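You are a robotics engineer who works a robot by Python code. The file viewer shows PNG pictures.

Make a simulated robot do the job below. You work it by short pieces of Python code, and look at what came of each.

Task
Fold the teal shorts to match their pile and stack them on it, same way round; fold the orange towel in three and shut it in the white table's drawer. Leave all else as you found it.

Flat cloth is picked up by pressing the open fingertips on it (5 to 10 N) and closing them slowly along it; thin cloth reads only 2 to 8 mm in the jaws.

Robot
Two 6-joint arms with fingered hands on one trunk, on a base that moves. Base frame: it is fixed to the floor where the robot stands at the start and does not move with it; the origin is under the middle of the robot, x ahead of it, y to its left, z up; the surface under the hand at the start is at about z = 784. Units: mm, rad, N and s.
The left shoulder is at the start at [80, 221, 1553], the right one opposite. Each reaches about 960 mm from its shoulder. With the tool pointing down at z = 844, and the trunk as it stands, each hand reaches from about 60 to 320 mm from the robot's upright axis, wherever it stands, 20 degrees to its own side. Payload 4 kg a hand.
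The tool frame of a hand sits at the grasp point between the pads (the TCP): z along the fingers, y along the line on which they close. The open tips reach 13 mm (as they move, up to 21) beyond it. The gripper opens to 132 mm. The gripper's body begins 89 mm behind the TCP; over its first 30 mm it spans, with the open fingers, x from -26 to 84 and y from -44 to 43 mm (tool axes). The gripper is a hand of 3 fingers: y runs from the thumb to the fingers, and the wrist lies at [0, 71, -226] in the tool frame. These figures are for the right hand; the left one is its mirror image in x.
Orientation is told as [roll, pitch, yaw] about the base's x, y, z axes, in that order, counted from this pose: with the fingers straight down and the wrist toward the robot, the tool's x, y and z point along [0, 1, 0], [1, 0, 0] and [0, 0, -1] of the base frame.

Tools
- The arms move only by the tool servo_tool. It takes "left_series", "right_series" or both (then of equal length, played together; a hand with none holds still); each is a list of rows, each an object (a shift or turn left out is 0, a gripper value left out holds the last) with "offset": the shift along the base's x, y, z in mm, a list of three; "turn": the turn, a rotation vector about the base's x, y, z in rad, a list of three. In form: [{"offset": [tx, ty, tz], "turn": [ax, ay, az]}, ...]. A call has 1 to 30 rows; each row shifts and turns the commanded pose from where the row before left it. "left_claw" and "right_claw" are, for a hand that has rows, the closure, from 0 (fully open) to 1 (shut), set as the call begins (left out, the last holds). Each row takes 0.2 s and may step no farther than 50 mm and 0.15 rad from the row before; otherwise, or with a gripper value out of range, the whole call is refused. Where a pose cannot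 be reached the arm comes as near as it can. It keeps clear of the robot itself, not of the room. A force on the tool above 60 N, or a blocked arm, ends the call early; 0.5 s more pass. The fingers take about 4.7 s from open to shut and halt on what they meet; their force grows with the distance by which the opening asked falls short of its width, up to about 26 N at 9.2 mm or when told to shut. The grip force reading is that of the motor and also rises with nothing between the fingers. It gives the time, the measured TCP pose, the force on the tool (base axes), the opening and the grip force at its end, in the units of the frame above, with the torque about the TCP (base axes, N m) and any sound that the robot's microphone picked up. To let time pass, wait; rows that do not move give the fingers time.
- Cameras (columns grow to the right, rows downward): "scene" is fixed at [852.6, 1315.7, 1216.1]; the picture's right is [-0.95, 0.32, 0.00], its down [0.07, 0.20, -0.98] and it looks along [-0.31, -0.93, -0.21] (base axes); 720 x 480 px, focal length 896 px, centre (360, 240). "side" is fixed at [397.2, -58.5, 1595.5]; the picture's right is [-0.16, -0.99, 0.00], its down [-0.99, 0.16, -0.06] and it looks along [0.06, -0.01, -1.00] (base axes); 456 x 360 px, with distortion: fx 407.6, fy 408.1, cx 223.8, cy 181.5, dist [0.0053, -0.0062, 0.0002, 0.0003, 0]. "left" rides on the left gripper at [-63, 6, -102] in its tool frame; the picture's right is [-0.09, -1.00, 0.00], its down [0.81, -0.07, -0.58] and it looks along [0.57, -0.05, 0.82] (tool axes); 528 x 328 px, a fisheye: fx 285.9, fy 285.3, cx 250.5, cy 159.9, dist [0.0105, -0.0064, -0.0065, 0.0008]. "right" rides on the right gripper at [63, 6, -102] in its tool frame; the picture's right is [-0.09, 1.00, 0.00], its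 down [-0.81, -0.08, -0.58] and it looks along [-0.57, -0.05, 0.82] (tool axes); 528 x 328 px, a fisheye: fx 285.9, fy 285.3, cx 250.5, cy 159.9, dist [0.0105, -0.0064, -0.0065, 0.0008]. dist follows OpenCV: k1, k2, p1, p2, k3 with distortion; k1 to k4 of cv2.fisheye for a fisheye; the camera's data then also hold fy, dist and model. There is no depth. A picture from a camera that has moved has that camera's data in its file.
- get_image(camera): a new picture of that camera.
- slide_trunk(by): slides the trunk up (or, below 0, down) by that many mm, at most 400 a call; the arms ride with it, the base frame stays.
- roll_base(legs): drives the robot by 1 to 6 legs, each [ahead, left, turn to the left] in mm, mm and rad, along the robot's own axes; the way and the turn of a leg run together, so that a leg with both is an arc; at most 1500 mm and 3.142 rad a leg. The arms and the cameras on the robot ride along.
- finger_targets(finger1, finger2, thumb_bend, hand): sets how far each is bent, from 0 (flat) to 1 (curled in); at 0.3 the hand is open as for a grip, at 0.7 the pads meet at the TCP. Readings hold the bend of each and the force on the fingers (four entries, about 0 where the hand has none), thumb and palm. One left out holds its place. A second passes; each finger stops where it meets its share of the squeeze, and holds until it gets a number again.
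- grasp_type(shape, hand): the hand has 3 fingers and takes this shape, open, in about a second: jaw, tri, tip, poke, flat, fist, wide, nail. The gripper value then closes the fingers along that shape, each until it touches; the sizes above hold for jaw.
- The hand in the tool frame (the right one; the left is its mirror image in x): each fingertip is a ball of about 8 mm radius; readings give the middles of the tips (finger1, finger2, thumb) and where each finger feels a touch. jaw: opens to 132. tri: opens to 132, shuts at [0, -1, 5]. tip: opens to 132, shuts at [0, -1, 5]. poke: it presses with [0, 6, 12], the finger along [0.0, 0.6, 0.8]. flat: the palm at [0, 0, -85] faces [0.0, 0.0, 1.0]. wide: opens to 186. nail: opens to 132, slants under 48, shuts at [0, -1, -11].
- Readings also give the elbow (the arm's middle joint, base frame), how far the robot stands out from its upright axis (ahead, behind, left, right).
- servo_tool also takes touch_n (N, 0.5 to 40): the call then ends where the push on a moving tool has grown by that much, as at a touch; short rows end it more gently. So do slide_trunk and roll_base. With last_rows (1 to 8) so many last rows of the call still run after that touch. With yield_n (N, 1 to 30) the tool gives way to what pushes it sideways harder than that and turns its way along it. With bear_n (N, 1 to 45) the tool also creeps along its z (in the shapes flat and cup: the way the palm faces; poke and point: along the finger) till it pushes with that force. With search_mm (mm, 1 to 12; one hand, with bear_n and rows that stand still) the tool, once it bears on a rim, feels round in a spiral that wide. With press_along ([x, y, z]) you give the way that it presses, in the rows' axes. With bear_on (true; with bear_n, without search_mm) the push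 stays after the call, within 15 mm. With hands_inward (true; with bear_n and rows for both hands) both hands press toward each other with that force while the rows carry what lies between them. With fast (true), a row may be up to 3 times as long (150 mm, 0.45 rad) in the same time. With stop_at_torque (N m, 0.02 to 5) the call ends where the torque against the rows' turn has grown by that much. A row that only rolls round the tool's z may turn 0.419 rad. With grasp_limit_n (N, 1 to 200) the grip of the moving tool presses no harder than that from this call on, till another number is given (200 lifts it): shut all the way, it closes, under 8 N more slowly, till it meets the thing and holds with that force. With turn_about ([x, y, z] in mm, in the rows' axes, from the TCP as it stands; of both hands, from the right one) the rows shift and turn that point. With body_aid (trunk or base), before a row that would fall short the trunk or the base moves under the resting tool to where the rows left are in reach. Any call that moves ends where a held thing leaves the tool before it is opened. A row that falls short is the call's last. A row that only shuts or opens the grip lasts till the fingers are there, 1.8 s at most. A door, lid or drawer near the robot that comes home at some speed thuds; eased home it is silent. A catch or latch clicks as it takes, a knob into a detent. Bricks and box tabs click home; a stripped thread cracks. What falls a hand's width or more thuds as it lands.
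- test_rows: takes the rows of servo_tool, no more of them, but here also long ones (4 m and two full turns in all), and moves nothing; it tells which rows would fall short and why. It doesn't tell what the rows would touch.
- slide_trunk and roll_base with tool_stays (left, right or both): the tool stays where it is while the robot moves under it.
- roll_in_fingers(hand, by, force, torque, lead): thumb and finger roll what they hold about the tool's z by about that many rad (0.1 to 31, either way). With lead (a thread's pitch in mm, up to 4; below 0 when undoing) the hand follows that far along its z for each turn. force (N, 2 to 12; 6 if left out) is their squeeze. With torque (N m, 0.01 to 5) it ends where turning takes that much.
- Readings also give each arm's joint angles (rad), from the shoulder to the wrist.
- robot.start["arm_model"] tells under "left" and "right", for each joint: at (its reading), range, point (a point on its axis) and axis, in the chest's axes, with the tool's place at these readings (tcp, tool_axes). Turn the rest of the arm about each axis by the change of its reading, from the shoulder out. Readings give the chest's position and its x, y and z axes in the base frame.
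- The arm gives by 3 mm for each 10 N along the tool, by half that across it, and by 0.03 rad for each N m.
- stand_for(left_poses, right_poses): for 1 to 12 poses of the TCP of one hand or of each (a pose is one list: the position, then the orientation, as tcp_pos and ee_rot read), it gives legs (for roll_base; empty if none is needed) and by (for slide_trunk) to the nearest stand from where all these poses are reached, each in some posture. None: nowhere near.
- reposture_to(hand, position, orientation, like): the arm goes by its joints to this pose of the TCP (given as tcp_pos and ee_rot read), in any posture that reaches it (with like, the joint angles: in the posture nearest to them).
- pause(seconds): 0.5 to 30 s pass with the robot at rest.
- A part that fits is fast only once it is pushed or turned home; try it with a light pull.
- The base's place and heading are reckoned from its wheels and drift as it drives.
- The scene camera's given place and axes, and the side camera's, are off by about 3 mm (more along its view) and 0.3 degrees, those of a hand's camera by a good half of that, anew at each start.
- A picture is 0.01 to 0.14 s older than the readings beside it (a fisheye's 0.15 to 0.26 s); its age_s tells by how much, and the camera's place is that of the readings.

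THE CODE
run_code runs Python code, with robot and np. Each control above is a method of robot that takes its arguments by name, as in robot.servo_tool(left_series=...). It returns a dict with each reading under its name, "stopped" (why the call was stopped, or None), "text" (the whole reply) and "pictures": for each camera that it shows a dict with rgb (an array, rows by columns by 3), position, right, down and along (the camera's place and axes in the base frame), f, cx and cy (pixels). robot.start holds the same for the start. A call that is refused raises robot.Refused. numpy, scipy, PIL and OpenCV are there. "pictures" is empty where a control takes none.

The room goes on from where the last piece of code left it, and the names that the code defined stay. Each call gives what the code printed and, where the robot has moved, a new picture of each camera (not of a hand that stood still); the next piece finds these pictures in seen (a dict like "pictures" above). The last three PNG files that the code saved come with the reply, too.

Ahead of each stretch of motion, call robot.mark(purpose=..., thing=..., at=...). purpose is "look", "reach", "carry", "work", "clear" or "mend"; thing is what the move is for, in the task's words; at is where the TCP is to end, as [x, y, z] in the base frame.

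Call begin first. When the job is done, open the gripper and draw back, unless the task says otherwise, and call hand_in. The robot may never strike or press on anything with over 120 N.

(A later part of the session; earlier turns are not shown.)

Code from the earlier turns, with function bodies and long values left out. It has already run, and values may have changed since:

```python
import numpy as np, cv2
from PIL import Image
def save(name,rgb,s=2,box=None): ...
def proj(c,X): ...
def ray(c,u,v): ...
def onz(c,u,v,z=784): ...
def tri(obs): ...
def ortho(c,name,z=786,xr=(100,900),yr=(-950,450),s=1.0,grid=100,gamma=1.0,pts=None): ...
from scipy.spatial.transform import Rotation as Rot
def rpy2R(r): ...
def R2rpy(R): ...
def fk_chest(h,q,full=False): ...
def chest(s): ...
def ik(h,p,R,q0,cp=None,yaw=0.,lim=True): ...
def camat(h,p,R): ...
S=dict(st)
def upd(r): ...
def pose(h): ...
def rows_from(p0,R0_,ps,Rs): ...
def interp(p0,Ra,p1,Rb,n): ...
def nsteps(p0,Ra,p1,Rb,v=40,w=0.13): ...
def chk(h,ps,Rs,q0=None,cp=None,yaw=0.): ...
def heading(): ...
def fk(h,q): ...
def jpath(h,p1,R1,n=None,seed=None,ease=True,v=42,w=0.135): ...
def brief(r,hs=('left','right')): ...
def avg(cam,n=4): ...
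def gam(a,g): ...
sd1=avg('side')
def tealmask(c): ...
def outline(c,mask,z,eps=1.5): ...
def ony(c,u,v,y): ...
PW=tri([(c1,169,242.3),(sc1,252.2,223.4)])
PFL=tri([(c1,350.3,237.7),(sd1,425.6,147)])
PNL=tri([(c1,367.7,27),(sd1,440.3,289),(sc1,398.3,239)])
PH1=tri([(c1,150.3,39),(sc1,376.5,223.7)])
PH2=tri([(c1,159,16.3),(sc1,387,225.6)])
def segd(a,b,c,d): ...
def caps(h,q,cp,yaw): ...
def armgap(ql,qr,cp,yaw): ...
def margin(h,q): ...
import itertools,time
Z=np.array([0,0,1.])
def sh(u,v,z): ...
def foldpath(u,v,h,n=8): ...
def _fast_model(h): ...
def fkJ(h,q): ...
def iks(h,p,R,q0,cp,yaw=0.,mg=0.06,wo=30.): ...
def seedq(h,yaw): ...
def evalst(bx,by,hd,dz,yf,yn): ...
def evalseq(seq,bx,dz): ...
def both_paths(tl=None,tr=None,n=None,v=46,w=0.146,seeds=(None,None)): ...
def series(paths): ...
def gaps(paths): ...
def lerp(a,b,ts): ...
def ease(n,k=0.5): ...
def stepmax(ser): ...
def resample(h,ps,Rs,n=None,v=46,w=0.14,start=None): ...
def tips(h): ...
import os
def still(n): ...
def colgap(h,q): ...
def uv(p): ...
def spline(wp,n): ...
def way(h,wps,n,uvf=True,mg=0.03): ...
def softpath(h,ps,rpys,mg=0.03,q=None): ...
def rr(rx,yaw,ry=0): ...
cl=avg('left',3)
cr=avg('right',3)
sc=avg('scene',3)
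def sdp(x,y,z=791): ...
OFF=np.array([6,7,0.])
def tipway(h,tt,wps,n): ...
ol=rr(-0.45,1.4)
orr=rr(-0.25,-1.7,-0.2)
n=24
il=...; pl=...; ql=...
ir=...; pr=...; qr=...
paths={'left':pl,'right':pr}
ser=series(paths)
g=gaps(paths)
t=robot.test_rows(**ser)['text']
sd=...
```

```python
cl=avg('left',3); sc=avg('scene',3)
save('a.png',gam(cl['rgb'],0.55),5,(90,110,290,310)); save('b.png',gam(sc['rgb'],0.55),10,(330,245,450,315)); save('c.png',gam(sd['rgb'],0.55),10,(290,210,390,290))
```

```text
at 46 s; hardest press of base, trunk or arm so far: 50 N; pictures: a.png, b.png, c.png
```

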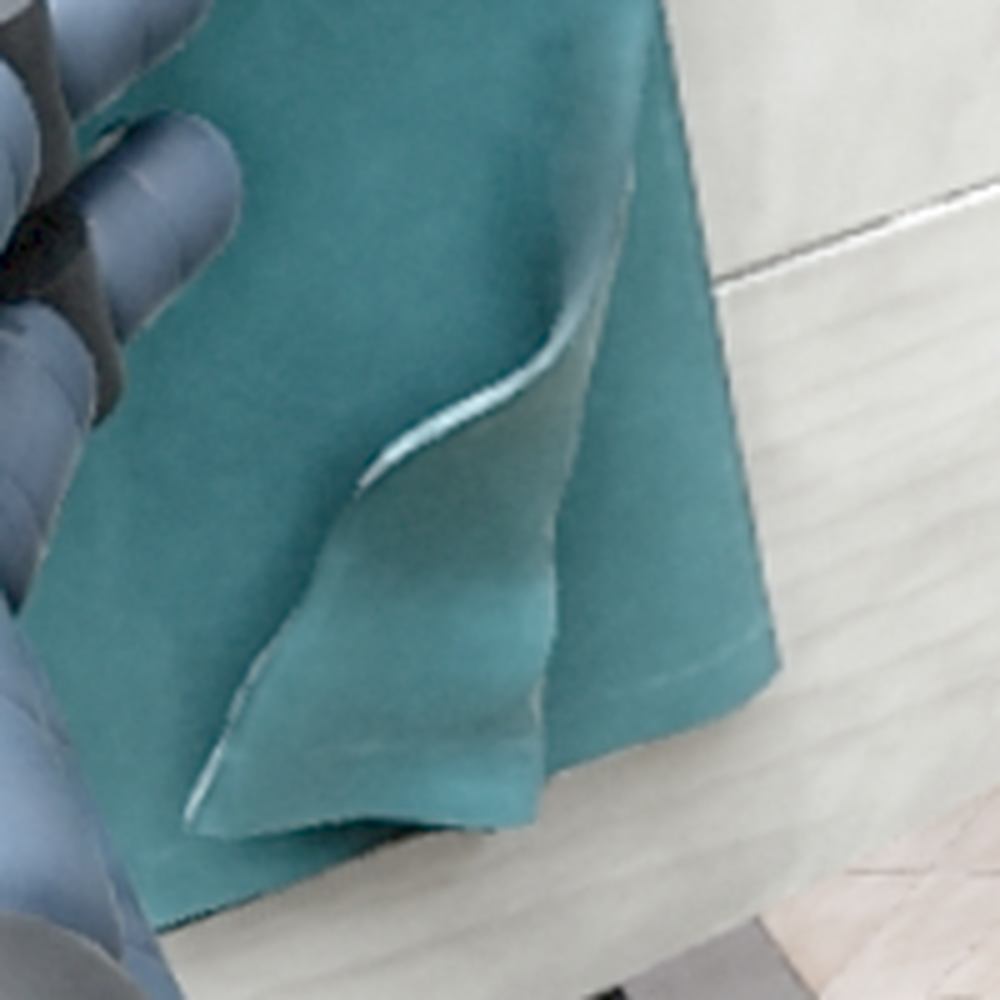

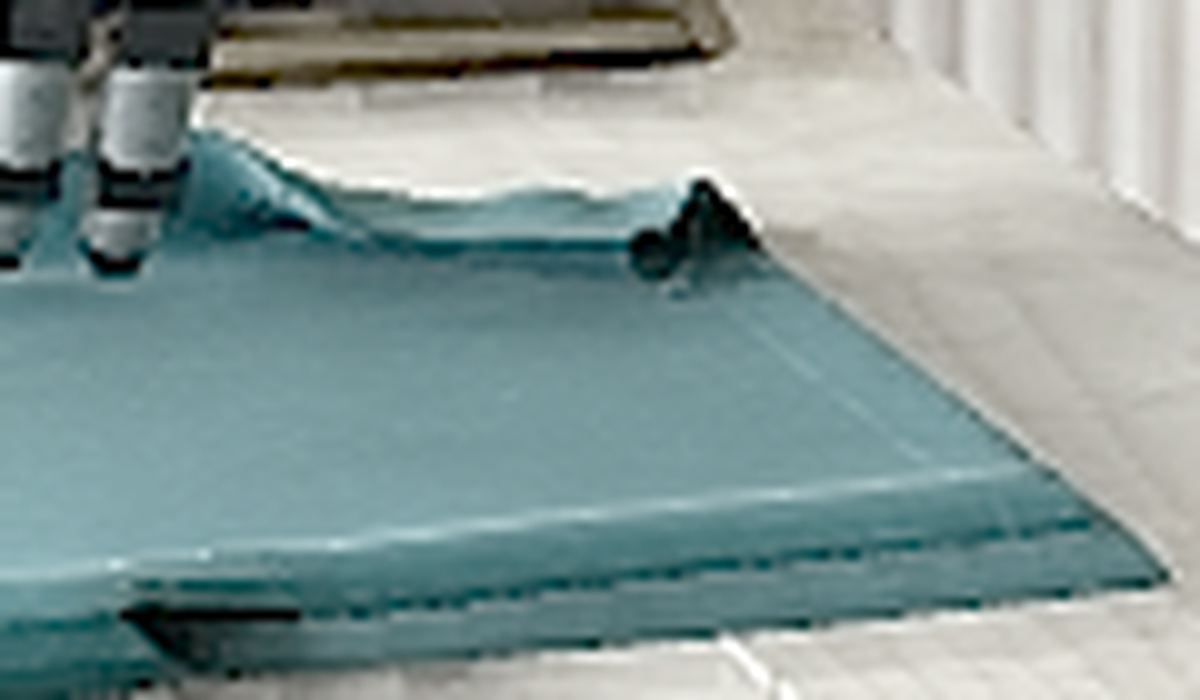

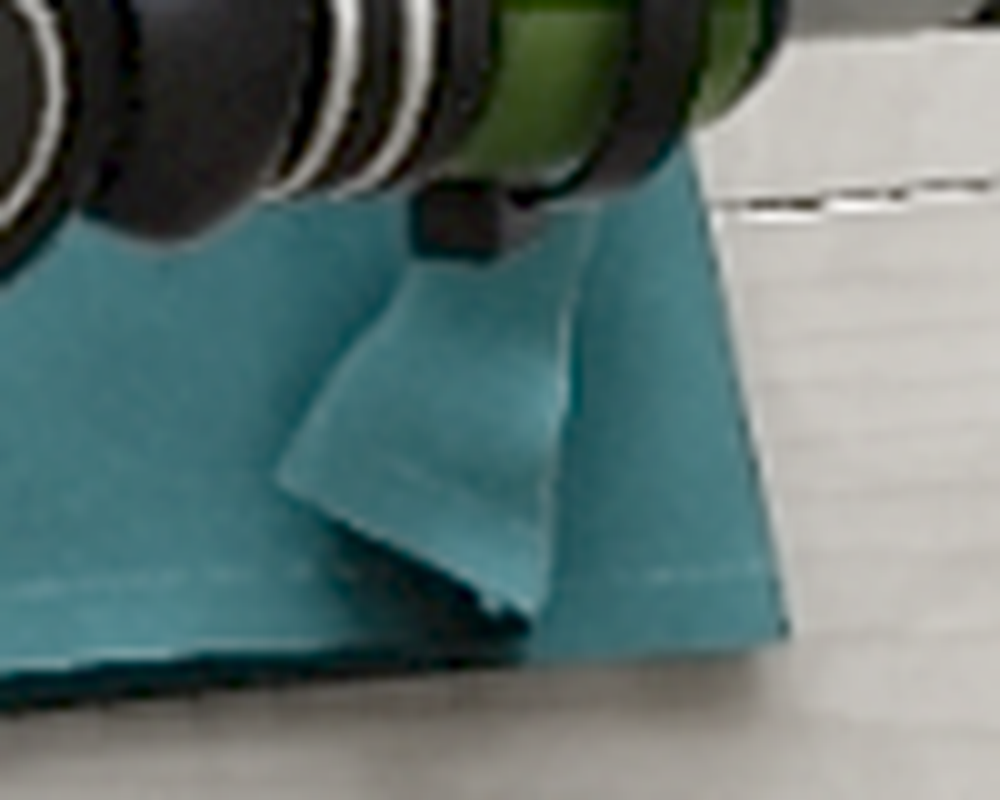

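```python
def yawR(y,rx=0,ry=0): return Rot.from_euler('xy',[rx,ry]).as_matrix()@rpy2R([0,0,y])
LEG=np.array([[142,-703],[146,-633],[216,-637],[212,-707],[205,335],[201,265],[271,261]])
def legclear(bx,by,hd,hw=290):
    d=(LEG-[bx,by])@np.array([[np.cos(hd),-np.sin(hd)],[np.sin(hd),np.cos(hd)]])
    return np.min(np.maximum(np.abs(d[:,0])-290,np.abs(d[:,1])-hw))
def ev2(seq,bx,by,hd,dz,qs=None,verbose=False):
    cp=np.array([bx+4*np.cos(hd),by,1557+dz]); res=[]; cost=0
    for i,(a,Ra,b,Rb) in enumerate(seq):
        if qs is None: qs=[seedq('left',R2rpy(Ra)[2]-hd),seedq('right',R2rpy(Rb)[2]-hd)]
        ql,e1,o1,_=iks('left',a,Ra,qs[0],cp,hd); qr,e2,o2,_=iks('right',b,Rb,qs[1],cp,hd); qs=[ql,qr]
        g=armgap(ql,qr,cp,hd); cg=min(colgap('left',ql),colgap('right',qr))
        res.append((round(o1),round(o2),round(g),round(cg),round(max(e1,e2))))
        if verbose: print(ql,qr)
    return res,qs
def score(res): return max(max(o1,o2)+max(0,20-g)+max(0,10-cg)+3*e for o1,o2,g,cg,e in res)
t0=time.time()
pinL=sh(15,-62,800); pinR=sh(15,-245,800)
for yl,yr in [(3.08,-0.06),(3.08,3.08),(-0.06,3.08),(-0.06,-0.06)]:
    out=[]
    for bx,by,hd in [(0,-214,0),(0,-310,0),(-100,-310,0),(-170,-460,0),(-170,-560,0),(-60,-330,0.3),(-60,-330,-0.3),(-110,-450,-0.4),(-200,-450,0.3)]:
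        for dz in (-225,-150,-75,0):
            qs=[seedq('left',2.6 if yl>3 else yl-hd),seedq('right',2.6 if yr>3 else yr-hd)]
            res,qs=ev2([(pinL,yawR(yl),pinR,yawR(yr))],bx,by,hd,dz,qs); out.append((score(res),bx,by,hd,dz,res,round(legclear(bx,by,hd)),round(qs[0][6],1),round(qs[1][6],1)))
    out.sort(key=lambda x:x[0]); print(yl,yr); [print('  ',o) for o in out[:6]]
print(time.time()-t0)
```

```text
3.08 -0.06
   (0, -60, -330, 0.3, 0, [(0, 0, 44, 170, 0)], 60, np.float64(2.9), np.float64(0.5))
   (1, 0, -310, 0, -75, [(1, 0, 44, 36, 0)], 33, np.float64(2.9), np.float64(0.6))
   (1, -60, -330, 0.3, -75, [(1, 0, 44, 138, 0)], 60, np.float64(2.9), np.float64(0.6))
   (2, 0, -310, 0, 0, [(0, 2, 45, 59, 0)], 33, np.float64(2.9), np.float64(0.5))
   (3, -60, -330, -0.3, -150, [(0, 3, 46, 56, 0)], -4, np.float64(2.8), np.float64(0.5))
   (4, -200, -450, 0.3, -225, [(0, 4, 48, 297, 0)], -13, np.float64(2.8), np.float64(0.6))
3.08 3.08
   (0, 0, -310, 0, 0, [(0, 0, 43, 59, 0)], 33, np.float64(2.9), np.float64(-1.9))
   (0, -100, -310, 0, 0, [(0, 0, 43, 160, 0)], 33, np.float64(2.9), np.float64(-1.9))
   (0, -170, -460, 0, -225, [(0, 0, 43, 234, 0)], 22, np.float64(2.7), np.float64(-2.2))
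   (0, -60, -330, 0.3, 0, [(0, 0, 43, 113, 0)], 60, np.float64(2.9), np.float64(-1.9))
   (0, -60, -330, -0.3, -225, [(0, 0, 43, 64, 0)], -4, np.float64(2.8), np.float64(-2.4))
   (0, -60, -330, -0.3, -150, [(0, 0, 43, 56, 0)], -4, np.float64(2.8), np.float64(-2.3))
-0.06 3.08
   (0, 0, -214, 0, 0, [(0, 0, 43, 84, 0)], 129, np.float64(0.1), np.float64(-2.2))
   (0, 0, -310, 0, 0, [(0, 0, 43, 100, 0)], 33, np.float64(-0.1), np.float64(-1.9))
   (0, -100, -310, 0, -75, [(0, 0, 43, 148, 0)], 33, np.float64(-0.1), np.float64(-2.2))
   (0, -60, -330, 0.3, -75, [(0, 0, 43, 94, 0)], 60, np.float64(-0.1), np.float64(-2.1))
   (2, -170, -460, 0, -150, [(2, 2, 34, 258, 0)], 22, np.float64(-0.3), np.float64(-1.9))
   (10, -60, -330, -0.3, 0, [(0, 7, 56, 175, 1)], -4, np.float64(-0.2), np.float64(-1.5))
-0.06 -0.06
   (27, 0, -214, 0, 0, [(0, 0, -7, 198, 0)], 129, np.float64(0.1), np.float64(0.4))
   (27, -100, -310, 0, -75, [(0, 5, -2, 291, 0)], 33, np.float64(-0.1), np.float64(0.4))
   (27, -60, -330, 0.3, -75, [(0, 0, -7, 211, 0)], 60, np.float64(-0.1), np.float64(0.6))
   (28, 0, -310, 0, 0, [(0, 2, -6, 207, 0)], 33, np.float64(-0.1), np.float64(0.5))
   (32, -170, -460, 0, -150, [(2, 26, 28, 287, 2)], 22, np.float64(-0.3), np.float64(0.5))
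   (33, -60, -330, -0.3, -75, [(12, 14, 4, 149, 1)], -4, np.float64(-0.2), np.float64(0.4))
2.031888723373413
at 46 s; hardest press of base, trunk or arm so far: 50 N; pictures: none, as the robot has not moved
```

```python
t0=time.time()
def drape(yl,yr):
    out=[]
    for y,z,rx in [(-730,1085,0),(-610,955,-0.4),(-475,832,-0.9)]:
        out.append((np.array([396+(y+475)*0.06,y-10,z]),yawR(yl,rx),np.array([213+(y+475)*0.06,y,z]),yawR(yr,rx)))
    return out
for yl,yr in [(1.51,-1.63),(1.51,1.51),(-1.63,1.51)]:
    out=[]
    for bx,by,hd in [(-60,-330,0),(-170,-460,0),(-170,-560,0),(-170,-660,0),(-250,-560,0),(-250,-660,0),(-110,-350,-0.4),(-130,-450,-0.4),(-180,-550,-0.4),(-100,-300,-0.7),(-150,-400,-0.7),(-200,-500,-0.7)]:
        for dz in (-225,-150,-75,0):
            res,qs=ev2(drape(yl,yr),bx,by,hd,dz); out.append((score(res),bx,by,hd,dz,res,round(legclear(bx,by,hd))))
    out.sort(key=lambda x:x[0]); print(yl,yr); [print('  ',o) for o in out[:8]]
print(time.time()-t0)
```

```text
1.51 -1.63
   (24, -110, -350, -0.4, 0, [(0, 21, 73, 71, 1), (0, 0, 44, 71, 0), (3, 0, 14, 92, 0)], 56)
   (25, -100, -300, -0.7, 0, [(0, 22, 74, 135, 1), (0, 0, 44, 90, 0), (0, 0, 9, 91, 0)], 113)
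   (30, -150, -400, -0.7, 0, [(0, 12, 61, 143, 1), (0, 0, 44, 101, 0), (1, 5, -5, 116, 0)], 86)
   (32, -200, -500, -0.7, 0, [(0, 0, 44, 169, 0), (0, 0, 44, 120, 0), (10, 25, 19, 107, 2)], 60)
   (33, -110, -350, -0.4, -75, [(0, 30, 91, 73, 1), (0, 0, 44, 71, 0), (0, 0, -2, 89, 0)], 56)
   (34, -100, -300, -0.7, -75, [(0, 31, 92, 139, 1), (0, 0, 44, 95, 0), (0, 0, 5, 87, 0)], 113)
   (37, -150, -400, -0.7, -225, [(0, 34, 104, 227, 1), (0, 18, 74, 104, 1), (0, 0, -1, 92, 0)], 86)
   (39, -130, -450, -0.4, -225, [(0, 36, 105, 182, 1), (0, 18, 75, 88, 1), (0, 0, 8, 93, 0)], 35)
1.51 1.51
   (25, -100, -300, -0.7, 0, [(0, 0, 37, 130, 0), (0, 0, 2, 91, 0), (0, 18, 16, 101, 1)], 113)
   (29, -110, -350, -0.4, 0, [(0, 0, 28, 81, 0), (0, 0, -9, 90, 0), (3, 17, 23, 118, 1)], 56)
   (39, -60, -330, 0, 0, [(0, 0, 28, 0, 0), (0, 2, 7, 75, 0), (11, 33, 33, 90, 2)], 13)
   (47, -130, -450, -0.4, 0, [(0, 5, 32, 78, 0), (0, 11, -13, 91, 1), (4, 31, 10, 108, 2)], 35)
   (48, -60, -330, 0, -75, [(0, 10, -9, 55, 2), (0, 8, 28, 76, 1), (0, 42, 47, 103, 2)], 13)
   (54, -170, -460, 0, -75, [(0, 15, 30, 46, 1), (0, 22, 14, 87, 1), (7, 37, 9, 91, 2)], 22)
   (60, -150, -400, -0.7, 0, [(0, 0, 21, 127, 0), (0, 0, -40, 98, 0), (1, 34, 28, 93, 3)], 86)
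   (61, -100, -300, -0.7, -75, [(0, 0, 40, 159, 0), (0, 0, 5, 91, 0), (0, 10, -28, 87, 1)], 113)
-1.63 1.51
   (73, -110, -350, -0.4, 0, [(8, 0, -25, 81, 1), (0, 0, -53, 90, 0), (0, 17, 11, 118, 1)], 56)
   (76, -100, -300, -0.7, 0, [(27, 0, -23, 130, 2), (0, 0, -48, 91, 0), (0, 18, 12, 101, 1)], 113)
   (88, -60, -330, 0, 0, [(26, 0, -26, 0, 2), (0, 2, -7, 75, 0), (0, 33, 23, 90, 2)], 13)
   (88, -170, -460, 0, 0, [(14, 5, -51, 41, 1), (0, 15, -43, 86, 1), (1, 25, 35, 164, 2)], 22)
   (89, -110, -350, -0.4, -75, [(33, 5, -30, 98, 2), (3, 5, -61, 90, 0), (0, 25, -25, 82, 1)], 56)
   (99, -110, -350, -0.4, -150, [(43, 15, -21, 110, 2), (16, 11, -21, 90, 1), (0, 31, -42, 80, 2)], 56)
   (101, -250, -560, 0, 0, [(10, 15, -63, 79, 1), (0, 17, -31, 108, 1), (17, 47, -5, 185, 4)], 102)
   (102, -170, -460, 0, -75, [(9, 15, -46, 46, 1), (0, 22, -57, 87, 1), (0, 37, -23, 91, 2)], 22)
5.156686544418335
at 46 s; hardest press of base, trunk or arm so far: 50 N; pictures: none, as the robot has not moved
```

```python
t0=time.time(); out=[]
def drape(yl,yr):
    out=[]
    for y,z,rx in [(-730,1085,-0.1),(-610,955,-0.4),(-475,842,-0.8)]:
        out.append((np.array([398+(y+475)*0.06,y-11,z]),yawR(yl,rx),np.array([211+(y+475)*0.06,y,z]),yawR(yr,rx)))
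    return out
for bx,by,hd in itertools.product((-60,-100,-140),(-300,-350,-400),(-0.2,-0.35,-0.5,-0.65)):
    lc=legclear(bx,by,hd)
    if lc<25: continue
    res,_=ev2(drape(1.51,-1.63),bx,by,hd,25)
    best=None
    for dz in (-225,-175,-125,-75):
        r2,qs=ev2([(pinL,yawR(3.08),pinR,yawR(-0.06))],bx,by,hd,dz,[seedq('left',2.6),seedq('right',-0.06-hd)])
        s=score(r2)+100*max(0,0.45-min(qs[0][3],qs[1][3]))
        if best is None or s<best[0]: best=(round(s),dz,r2,qs[0].round(2),qs[1].round(2))
    out.append((score(res)+2*best[0],bx,by,hd,round(lc),res,best))
out.sort(key=lambda x:x[0]); [print(o) for o in out[:8]]; print(time.time()-t0)
```

```text
(54, -100, -300, -0.35, 55, [(0, 19, 72, 74, 1), (0, 0, 48, 51, 0), (5, 0, 37, 91, 0)], (16, -225, [(0, 1, 44, 89, 0)], array([ 0.49, -0.14,  0.  ,  2.03,  0.14, -1.21,  2.93]), array([-0.77,  0.99,  0.  ,  0.3 ,  0.32, -1.9 ,  0.49])))
(59, -60, -350, -0.5, 26, [(0, 16, 69, 39, 1), (0, 0, 48, 77, 0), (0, 0, 19, 86, 0)], (20, -225, [(0, 5, 47, 44, 0)], array([ 0.94, -0.25,  0.  ,  2.13,  0.33, -1.27,  2.64]), array([-0.99,  1.  ,  0.  ,  0.3 ,  0.36, -1.82,  0.54])))
(61, -100, -350, -0.35, 38, [(0, 16, 68, 51, 1), (0, 0, 48, 67, 0), (3, 0, 30, 90, 0)], (21, -225, [(0, 6, 48, 103, 0)], array([ 0.64, -0.11,  0.  ,  2.  ,  0.24, -1.24,  2.79]), array([-0.84,  1.  ,  0.  ,  0.3 ,  0.36, -1.8 ,  0.54])))
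(65, -60, -300, -0.5, 50, [(0, 20, 72, 61, 1), (0, 0, 48, 64, 0), (0, 0, 43, 90, 0)], (21, -175, [(0, 6, 47, 25, 0)], array([ 0.77, -0.32,  0.  ,  2.04,  0.24, -1.07,  2.77]), array([-0.92,  0.92,  0.  ,  0.3 ,  0.31, -1.76,  0.45])))
(66, -60, -300, -0.65, 76, [(0, 19, 71, 86, 1), (0, 0, 48, 76, 0), (0, 0, 34, 87, 0)], (22, -225, [(0, 6, 48, 9, 0)], array([ 1.05, -0.33,  0.  ,  2.2 ,  0.3 , -1.24,  2.68]), array([-1.04,  1.  ,  0.  ,  0.3 ,  0.3 , -1.83,  0.44])))
(73, -100, -300, -0.5, 86, [(0, 18, 71, 97, 1), (0, 0, 48, 69, 0), (0, 0, 43, 91, 0)], (26, -225, [(0, 8, 49, 71, 1)], array([ 0.73, -0.19,  0.  ,  2.08,  0.2 , -1.22,  2.84]), array([-0.9 ,  1.  ,  0.  ,  0.3 ,  0.3 , -1.79,  0.45])))
(77, -60, -350, -0.65, 45, [(0, 16, 68, 67, 1), (0, 0, 48, 84, 0), (0, 0, 6, 83, 0)], (29, -225, [(0, 11, 40, 23, 1)], array([ 1.21, -0.26,  0.  ,  2.15,  0.4 , -1.31,  2.53]), array([-1.11,  1.  ,  0.  ,  0.3 ,  0.33, -1.73,  0.49])))
(77, -140, -300, -0.35, 93, [(0, 18, 70, 111, 1), (0, 0, 48, 68, 0), (12, 0, 19, 97, 1)], (28, -225, [(0, 10, 51, 128, 1)], array([ 0.48, -0.03,  0.  ,  1.92,  0.14, -1.21,  2.94]), array([-0.75,  1.  ,  0.  ,  0.3 ,  0.3 , -1.77,  0.45])))
2.2116501331329346
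at 46 s; hardest press of base, trunk or arm so far: 50 N; pictures: none, as the robot has not moved
```

```python
o5=rr(-0.5,1.4); n=16
pl,il,ql=tipway('left',[0,58,4.5],[[348,-242,803]+rr(-0.52,1.4,0.05),[316,-252,800]+rr(-0.5,1.38,0.08),[287,-268,800]+rr(-0.5,1.35,0.08),[266,-290,802]+rr(-0.5,1.32,0.05),[256,-314,810]+rr(-0.5,1.3,0.0)],n)
paths={'left':pl}; ser=series(paths); g=gaps(paths); print(il,stepmax(ser),g)
t=robot.test_rows(**ser)['text']; print(t)
if t.startswith('every row') and min(map(int,g.split()))>8 and min(i[2] for i in il)>5:
    robot.mark(purpose='work',thing='teal shorts: brush the hem corner flat',at=list(map(float,pl[0][-1])))
    r=upd(robot.servo_tool(**ser)); brief(r)
    sd=avg('side',2); ortho(sd,'a.png',z=791,xr=(150,800),yr=(-450,250),s=1.6,gamma=0.8)
```

```text
[(0, 0, 70), (0, 0, 71), (0, 0, 71), (0, 0, 72), (0, 0, 74), (0, 0, 76), (0, 0, 78), (0, 0, 80), (0, 0, 82), (0, 0, 84), (0, 0, 85), (0, 0, 87), (0, 0, 88), (0, 0, 89), (0, 0, 90), (0, 0, 91)] {'left_series': (11, np.float64(0.021))} 49 52 53 52 49 47 45 37 29 22 14 5 -2 -10 -18 -27
every row is in reach
left fingertips at the last pose, as now bent (base frame): [[274.0, -309.0, 811.0], [251.0, -304.0, 808.0], [231.0, -405.0, 864.0]]
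at 46 s; hardest press of base, trunk or arm so far: 50 N; pictures: scene, side
```

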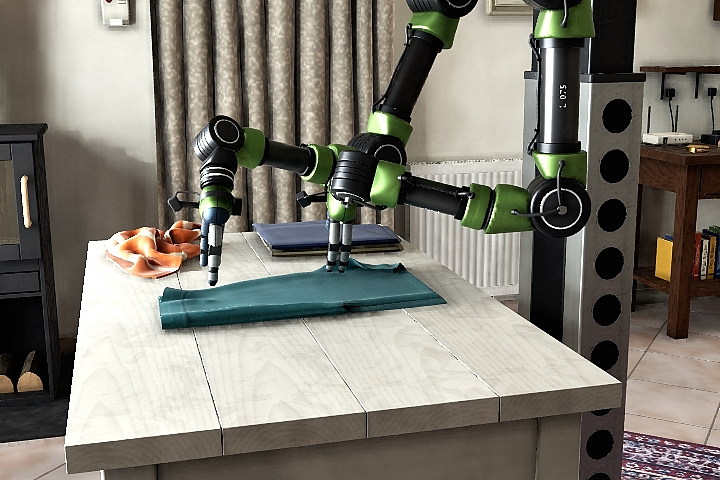

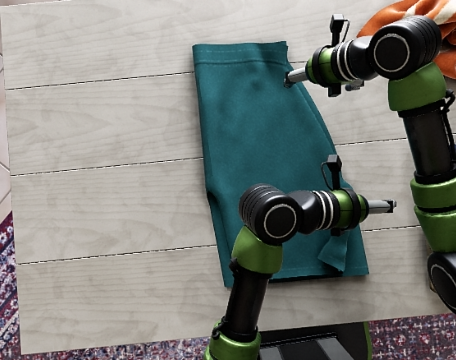

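```python
for tgt,yw in [([620,-320,870],rr(0,-1.1,-0.15)),([640,-330,870],rr(0,-1.1,-0.2)),([650,-350,875],rr(0,-1.1,-0.2))]:
    pr,ir,qr=way('right',[list(0.4*np.array(S['right_tcp_pos'])+0.6*np.array(tgt))+rr(0,-1.35,-0.12),tgt+yw],n,uvf=False)
    paths={'left':pl,'right':pr}; ser=series(paths); g=gaps(paths); print(ir[-1],qr,stepmax(ser),g)
    if min(map(int,g.split()))>15: break
t=robot.test_rows(**ser)['text']; print(t)
if t.startswith('every row') and min(map(int,g.split()))>15:
    robot.mark(purpose='work',thing='teal shorts: brush the hem corner flat',at=list(map(float,pl[0][-1])))
    r=upd(robot.servo_tool(**ser)); brief(r)
    sd=avg('side',2); ortho(sd,'a.png',z=791,xr=(150,800),yr=(-450,250),s=1.6,gamma=0.8)
```

```text
(0, 0, 266) [-0.1   0.48  0.    1.44  0.69 -1.97  1.41] {'left_series': (11, np.float64(0.021)), 'right_series': (6, np.float64(0.05))} 52 60 65 68 62 55 49 44 38 34 28 23 18 13 8 2
(0, 0, 275) [-0.08  0.5   0.    1.41  0.67 -1.94  1.35] {'left_series': (11, np.float64(0.021)), 'right_series': (7, np.float64(0.05))} 53 61 67 67 61 55 50 46 42 38 34 30 26 21 15 9
(0, 0, 287) [-0.04  0.53  0.    1.38  0.67 -1.95  1.32] {'left_series': (11, np.float64(0.021)), 'right_series': (9, np.float64(0.05))} 54 63 70 69 63 58 54 50 47 45 42 38 35 31 27 21
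every row is in reach
left fingertips at the last pose, as now bent (base frame): [[274.0, -309.0, 811.0], [251.0, -304.0, 808.0], [231.0, -405.0, 864.0]]
right fingertips at the last pose, as now bent (base frame): [[687.0, -397.0, 877.0], [666.0, -407.0, 873.0], [625.0, -298.0, 865.0]]
t 49.6 stopped: None
left [246.1, -354.2, 840.5] [-0.145, 0.478, 1.264] F [2.2, 0.0, 0.2] open 101.7 grip 0.0 q [-0.817, -0.305, 0.0, 2.115, 0.984, -1.112, 1.937]
right [650.1, -350.3, 874.3] [0.182, -0.087, -1.114] F [-0.6, -0.1, -0.3] open 100.5 grip 0.1 q [-0.04, 0.515, 0.0, 1.396, 0.675, -1.95, 1.323]
chest [4.2, -214.1, 1331.8] base [0.5, -213.9, -0.002]
left joints allow a turn about the tool's z of: [1.222, -0.698] | right joints allow a turn about the tool's z of: [1.222, 0.0] | hardest press of base, trunk or arm so far: 50 N
at 50 s; hardest press of base, trunk or arm so far: 50 N; pictures: scene, right, left, side, a.png
```

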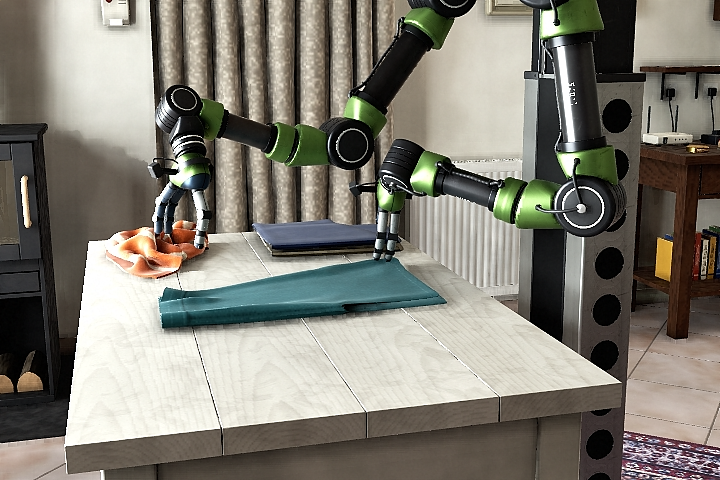

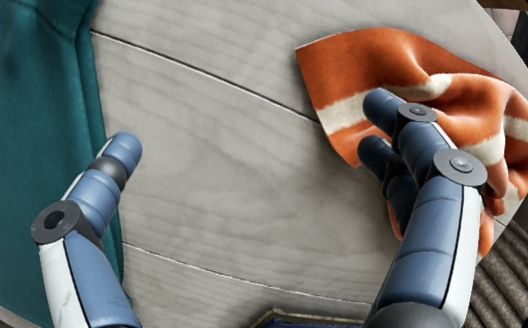

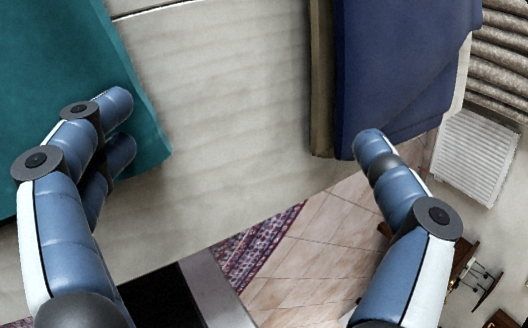

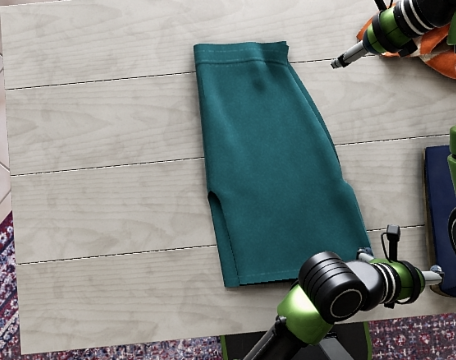

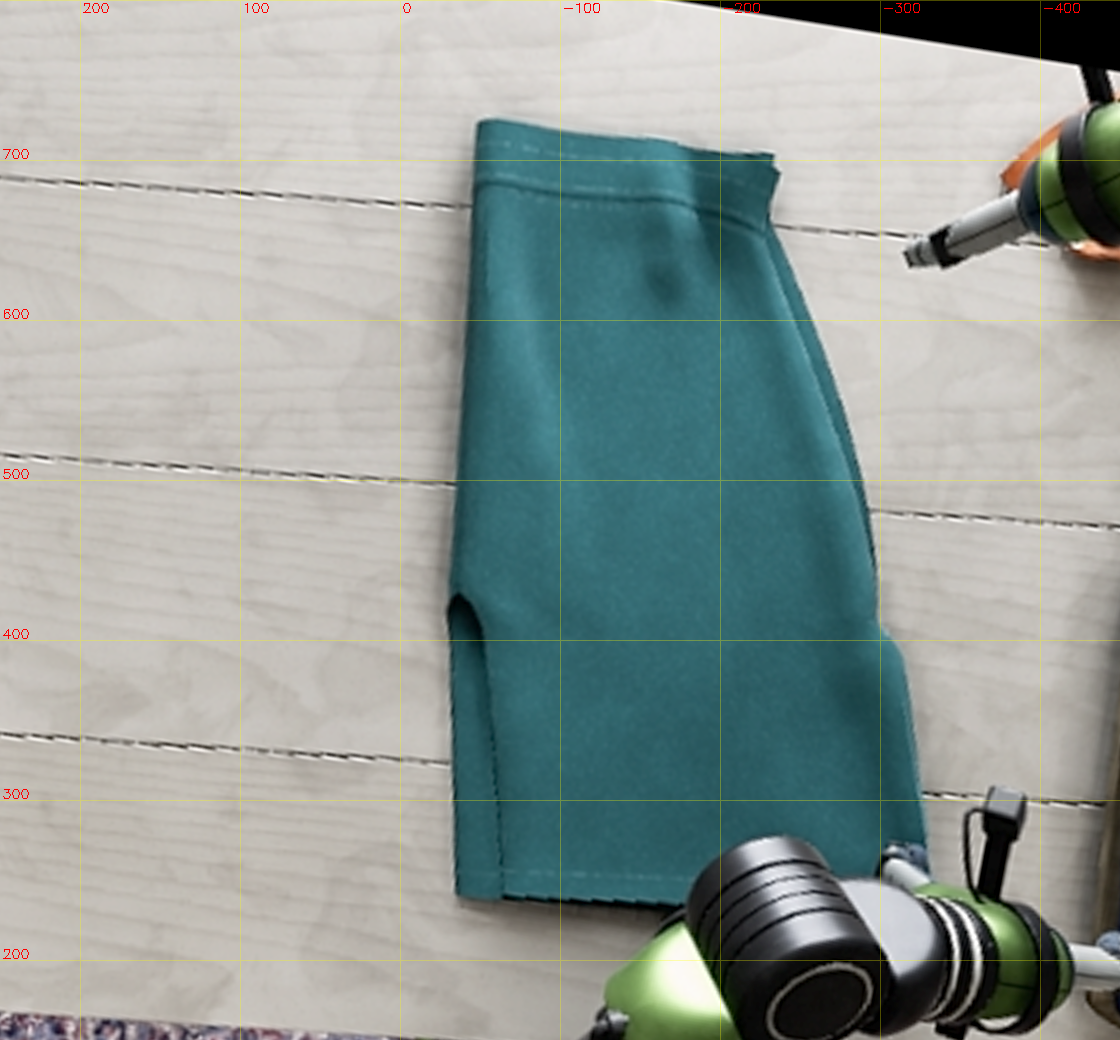

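```python
robot.mark(purpose='reach',thing='teal shorts, at the cross-fold line',at=[449,-73,803])
r=upd(robot.slide_trunk(by=125)); brief(r,())
r=upd(robot.roll_base(legs=[[-25,-100,0]])); brief(r)
GL=np.array([443,-80,0.]); GR=np.array([432,-262,0.])
cp=np.array(S['chest position'])
for z in (830,800):
    res,qs=ev2([(GL+OFF+Z*z,yawR(3.05),GR+OFF+Z*z,yawR(-0.06))],*S['robot x, y, heading'],cp[2]-1557,[seedq('left',2.6),seedq('right',0)],True); print(res)
```

```text
t 51.8 stopped: None
chest [4.6, -214.3, 1457.0] base [0.5, -213.9, -0.002]
hardest press of base, trunk or arm so far: 50 N
t 53.8 stopped: None
left [222.1, -450.7, 965.4] [-0.145, 0.48, 1.267] F [1.6, -0.7, 0.2] open 101.1 grip 0.0 q [-0.815, -0.305, 0.0, 2.114, 0.986, -1.114, 1.936]
right [625.5, -445.9, 999.2] [0.178, -0.091, -1.11] F [-0.1, -0.2, -0.5] open 100.5 grip 0.0 q [-0.042, 0.517, 0.0, 1.395, 0.672, -1.951, 1.325]
chest [-20.2, -310.9, 1457.0] base [-22.1, -314.2, -0.001]
hardest press of base, trunk or arm so far: 50 N
[ 0.08 -0.16  0.    1.78  0.14 -0.93  2.92] [-0.55  0.33  0.    1.2   0.43 -1.95  0.75]
[(0, 8, 48, 57, 1)]
[ 0.08 -0.15  0.    1.68  0.15 -0.85  2.91] [-0.55  0.47  0.    0.89  0.41 -1.93  0.64]
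[(0, 0, 43, 60, 0)]
at 54 s; hardest press of base, trunk or arm so far: 50 N; pictures: scene, right, left, side
```

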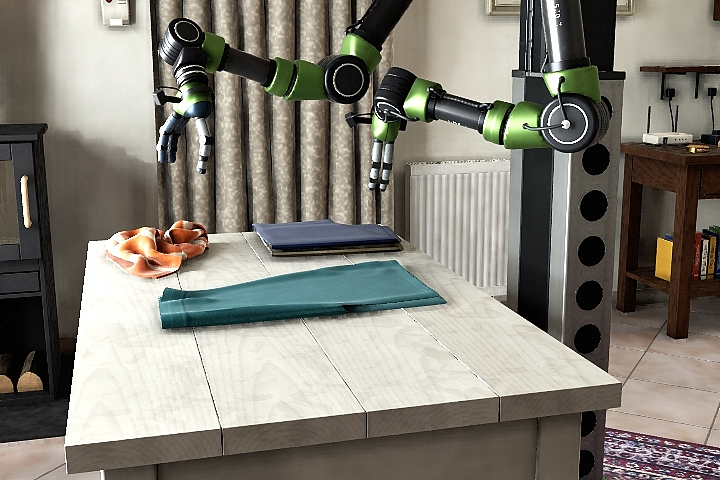

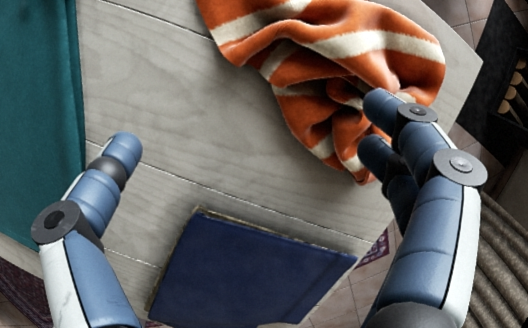

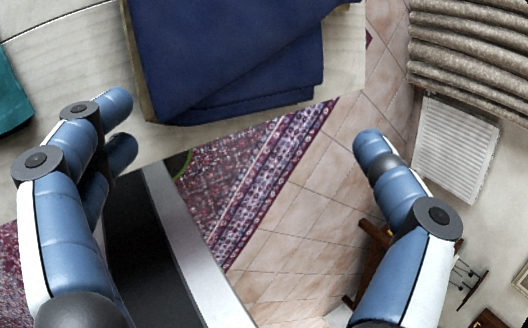

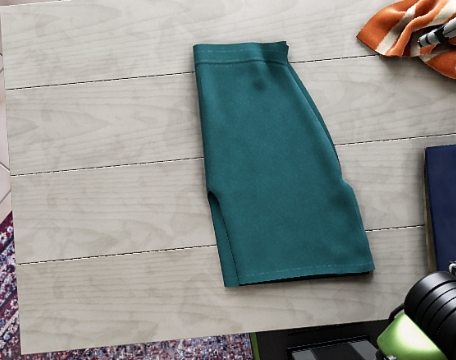

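```python
cl=avg('left',3); cr=avg('right',3); sd=avg('side',3); crT=cr
ortho(cr,'a.png',z=812,xr=(130,830),yr=(-800,-250),s=1.6,grid=50,gamma=0.7,pts=[PFL,PW,PNL])
ortho(cl,'b.png',z=806,xr=(80,330),yr=(-780,-250),s=2.4,grid=50,gamma=0.7,pts=[PNL,PH1,PH2])
print(outline(sd,tealmask(sd),793)[:,:2].round().tolist())
```

```text
[[723.0, -52.0], [705.0, -47.0], [590.0, -45.0], [439.0, -32.0], [419.0, -46.0], [405.0, -50.0], [395.0, -45.0], [404.0, -38.0], [399.0, -33.0], [246.0, -37.0], [240.0, -59.0], [243.0, -66.0], [239.0, -185.0], [227.0, -300.0], [229.0, -324.0], [232.0, -328.0], [390.0, -313.0], [415.0, -295.0], [480.0, -291.0], [565.0, -269.0], [664.0, -228.0], [690.0, -234.0], [701.0, -232.0]]
at 54 s; hardest press of base, trunk or arm so far: 50 N; pictures: a.png, b.png
```

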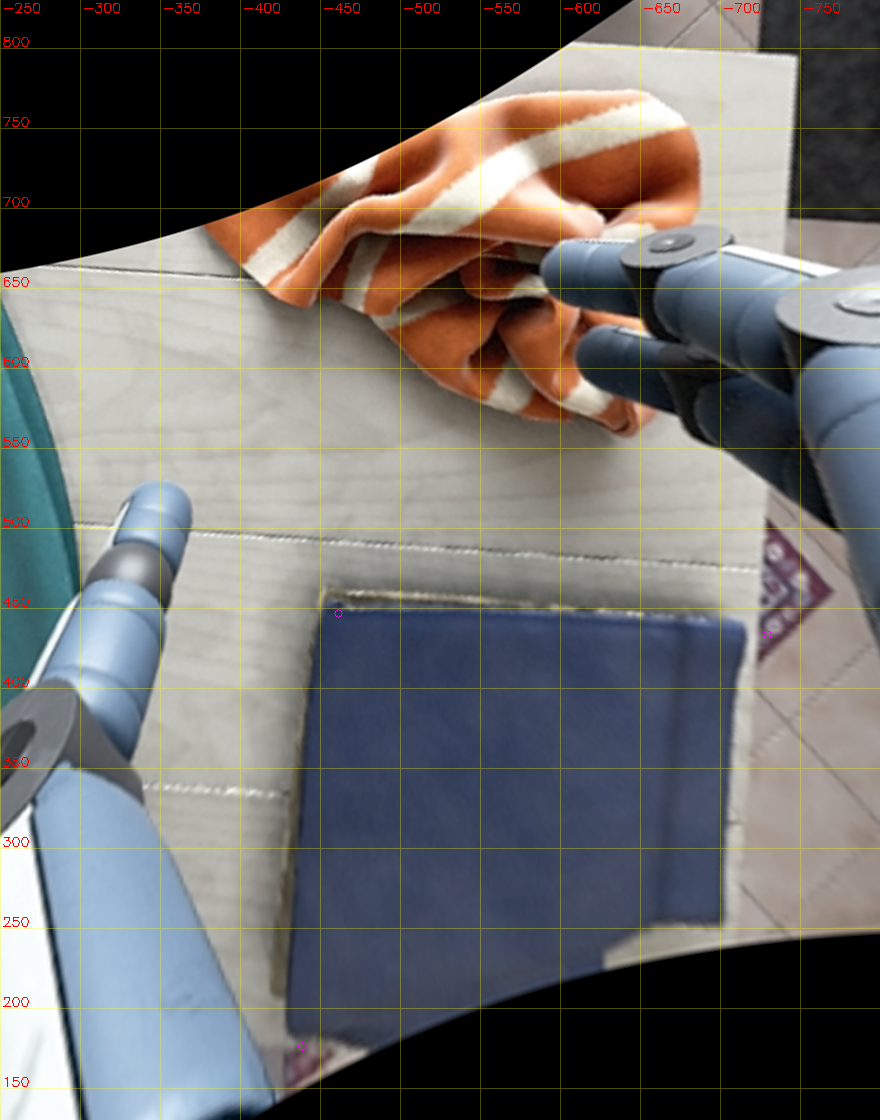

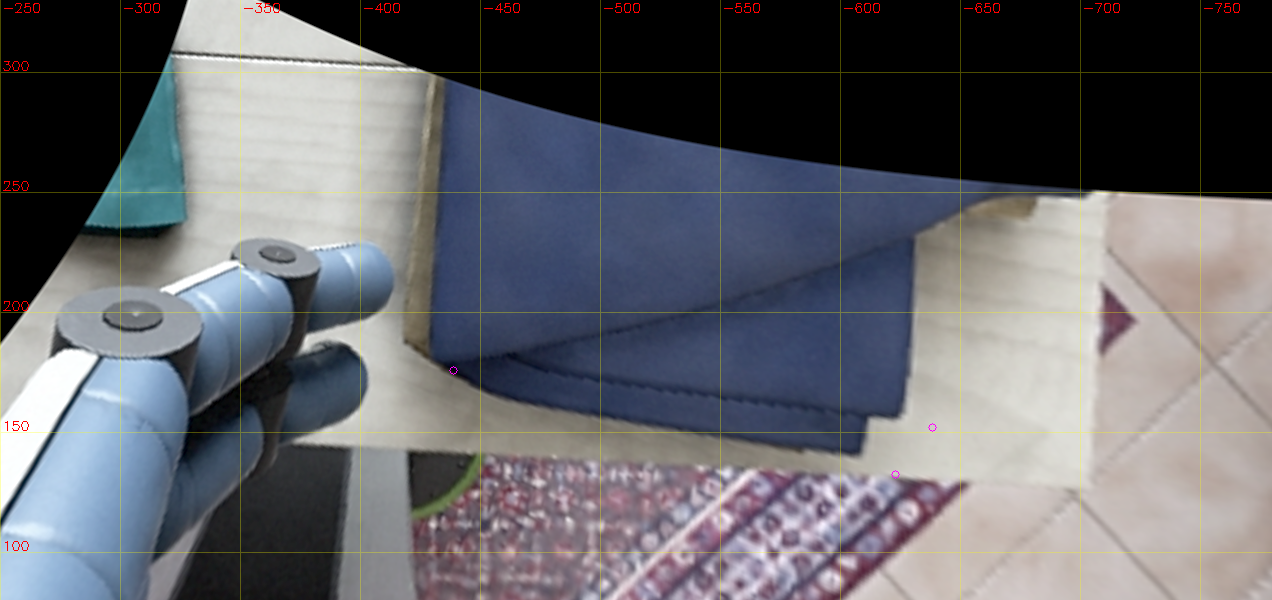

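```python
OFF=np.array([4,10,0.])
gl=GL+OFF; gr=GR+OFF; n=20
pl,il,ql=way('left',[[270,-330,950]+rr(-0.35,1.7),[350,-190,915]+rr(-0.15,2.25),[420,-95,865]+rr(-0.03,2.8),[gl[0],gl[1],830]+[0,0,3.03],[gl[0],gl[1],812,0,0,3.05]],n,uvf=False)
pr,ir,qr=way('right',[[600,-430,975]+rr(0,-1.05,-0.2),[545,-380,930]+rr(0,-0.85,-0.2),[480,-310,872]+rr(0,-0.5,-0.15),[gr[0]+2,gr[1]-3,830]+rr(0,-0.15,-0.07),[gr[0],gr[1],812]+rr(0,-0.06,-0.01)],n,uvf=False)
paths={'left':pl,'right':pr}; ser=series(paths); g=gaps(paths); print(il,ir,ql,qr,stepmax(ser),g,sep='\n')
t=robot.test_rows(**ser)['text']; print(t)
if t.startswith('every row') and min(map(int,g.split()))>15 and min(i[2] for i in il+ir)>8 and max(v[1] for v in stepmax(ser).values())<0.15:
    r=upd(robot.servo_tool(**ser,left_claw=0.52,right_claw=0.52)); brief(r)
```

```text
[(0, 0, 89), (0, 0, 86), (0, 0, 82), (0, 0, 75), (0, 0, 66), (0, 0, 56), (0, 0, 45), (0, 0, 36), (0, 0, 28), (0, 0, 23), (0, 0, 27), (0, 0, 35), (0, 0, 42), (0, 0, 49), (0, 0, 55), (0, 0, 57), (0, 0, 57), (0, 0, 58), (0, 0, 58), (0, 0, 58)]
[(0, 0, 282), (0, 0, 276), (0, 0, 269), (0, 0, 260), (0, 0, 250), (0, 0, 236), (0, 0, 222), (0, 0, 210), (0, 0, 199), (0, 0, 190), (0, 0, 182), (0, 0, 177), (0, 0, 175), (0, 0, 175), (0, 0, 179), (0, 0, 183), (0, 0, 188), (0, 0, 193), (0, 0, 198), (0, 0, 203)]
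[ 0.08 -0.16  0.    1.72  0.15 -0.88  2.91]
[-0.55  0.44  0.    0.96  0.41 -1.97  0.66]
{'left_series': (43, np.float64(0.159)), 'right_series': (30, np.float64(0.106))}
36 53 74 98 126 158 189 179 166 154 133 110 87 67 53 46 45 43 43 42
every row is in reach
left fingertips at the last pose, as now bent (base frame): [[390.0, -53.0, 807.0], [388.0, -77.0, 807.0], [506.0, -76.0, 808.0]]
right fingertips at the last pose, as now bent (base frame): [[494.0, -244.0, 808.0], [493.0, -268.0, 808.0], [377.0, -249.0, 808.0]]
at 54 s; hardest press of base, trunk or arm so far: 50 N; pictures: scene, side
```

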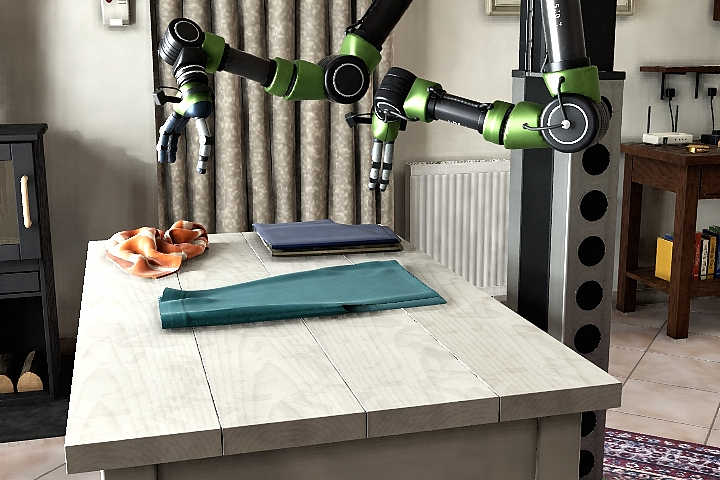

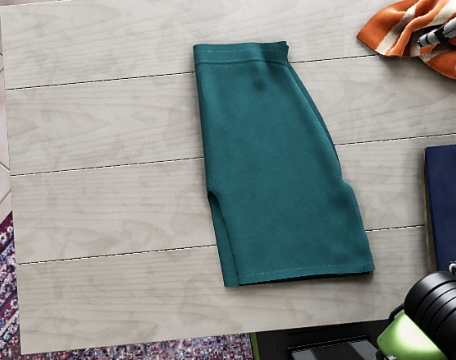

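```python
n=23
pl,il,ql=way('left',[[270,-330,950]+rr(-0.35,1.7),[350,-190,915]+rr(-0.15,2.25),[420,-95,865]+rr(-0.03,2.8),[gl[0],gl[1],832]+[0,0,3.03],[gl[0],gl[1],814,0,0,3.05]],n,uvf=False)
pr,ir,qr=way('right',[[600,-430,975]+rr(0,-1.05,-0.2),[545,-380,930]+rr(0,-0.85,-0.2),[480,-310,872]+rr(0,-0.5,-0.15),[gr[0]+2,gr[1]-3,832]+rr(0,-0.15,-0.07),[gr[0],gr[1],814]+rr(0,-0.06,-0.015)],n,uvf=False)
def go(paths,mingap=12,mincol=5,info=(),**kw):
    ser=series(paths); g=gaps(paths); sm=stepmax(ser)
    t=robot.test_rows(**ser)['text']
    cg=min([i[2] for i in info]+[999])
    ok=t.startswith('every row') and '!' not in g and min(map(int,g.split()))>mingap and cg>mincol and max(v[1] for v in sm.values())<0.15 and max(v[0] for v in sm.values())<50
    if not ok: print('NOT RUN',sm,g,cg,t,sep='\n'); return None
    r=upd(robot.servo_tool(**ser,**kw)); brief(r); return r
r=go({'left':pl,'right':pr},info=il+ir,left_claw=0.52,right_claw=0.52)
if r:
    cl=avg('left',2); cr=avg('right',2)
    a=ortho(cl,'a.png',z=796,xr=(340,540),yr=(-200,30),s=3,grid=50,gamma=0.7,pts=tips('left'))
    b=ortho(cr,'b.png',z=793,xr=(340,540),yr=(-380,-150),s=3,grid=50,gamma=0.7,pts=tips('right'))
    Image.fromarray(np.hstack([a,b])).save('a.png'); os.remove('b.png')
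```

```text
t 58.9 stopped: None
left [446.4, -70.4, 813.3] [-0.002, -0.005, 3.047] F [0.8, 0.2, 0.4] open 62.7 grip 0.0 q [0.082, -0.159, 0.0, 1.723, 0.145, -0.881, 2.911]
right [435.3, -252.6, 814.5] [0.003, -0.012, -0.061] F [0.0, 0.4, 0.3] open 63.0 grip 0.1 q [-0.553, 0.428, 0.0, 0.991, 0.41, -1.972, 0.667]
chest [-20.5, -311.2, 1457.0] base [-22.1, -314.2, -0.001]
left joints allow a turn about the tool's z of: [2.094, 0.0] | right joints allow a turn about the tool's z of: [2.269, 0.0] | hardest press of base, trunk or arm so far: 50 N
at 59 s; hardest press of base, trunk or arm so far: 50 N; pictures: scene, right, left, side, a.png
```

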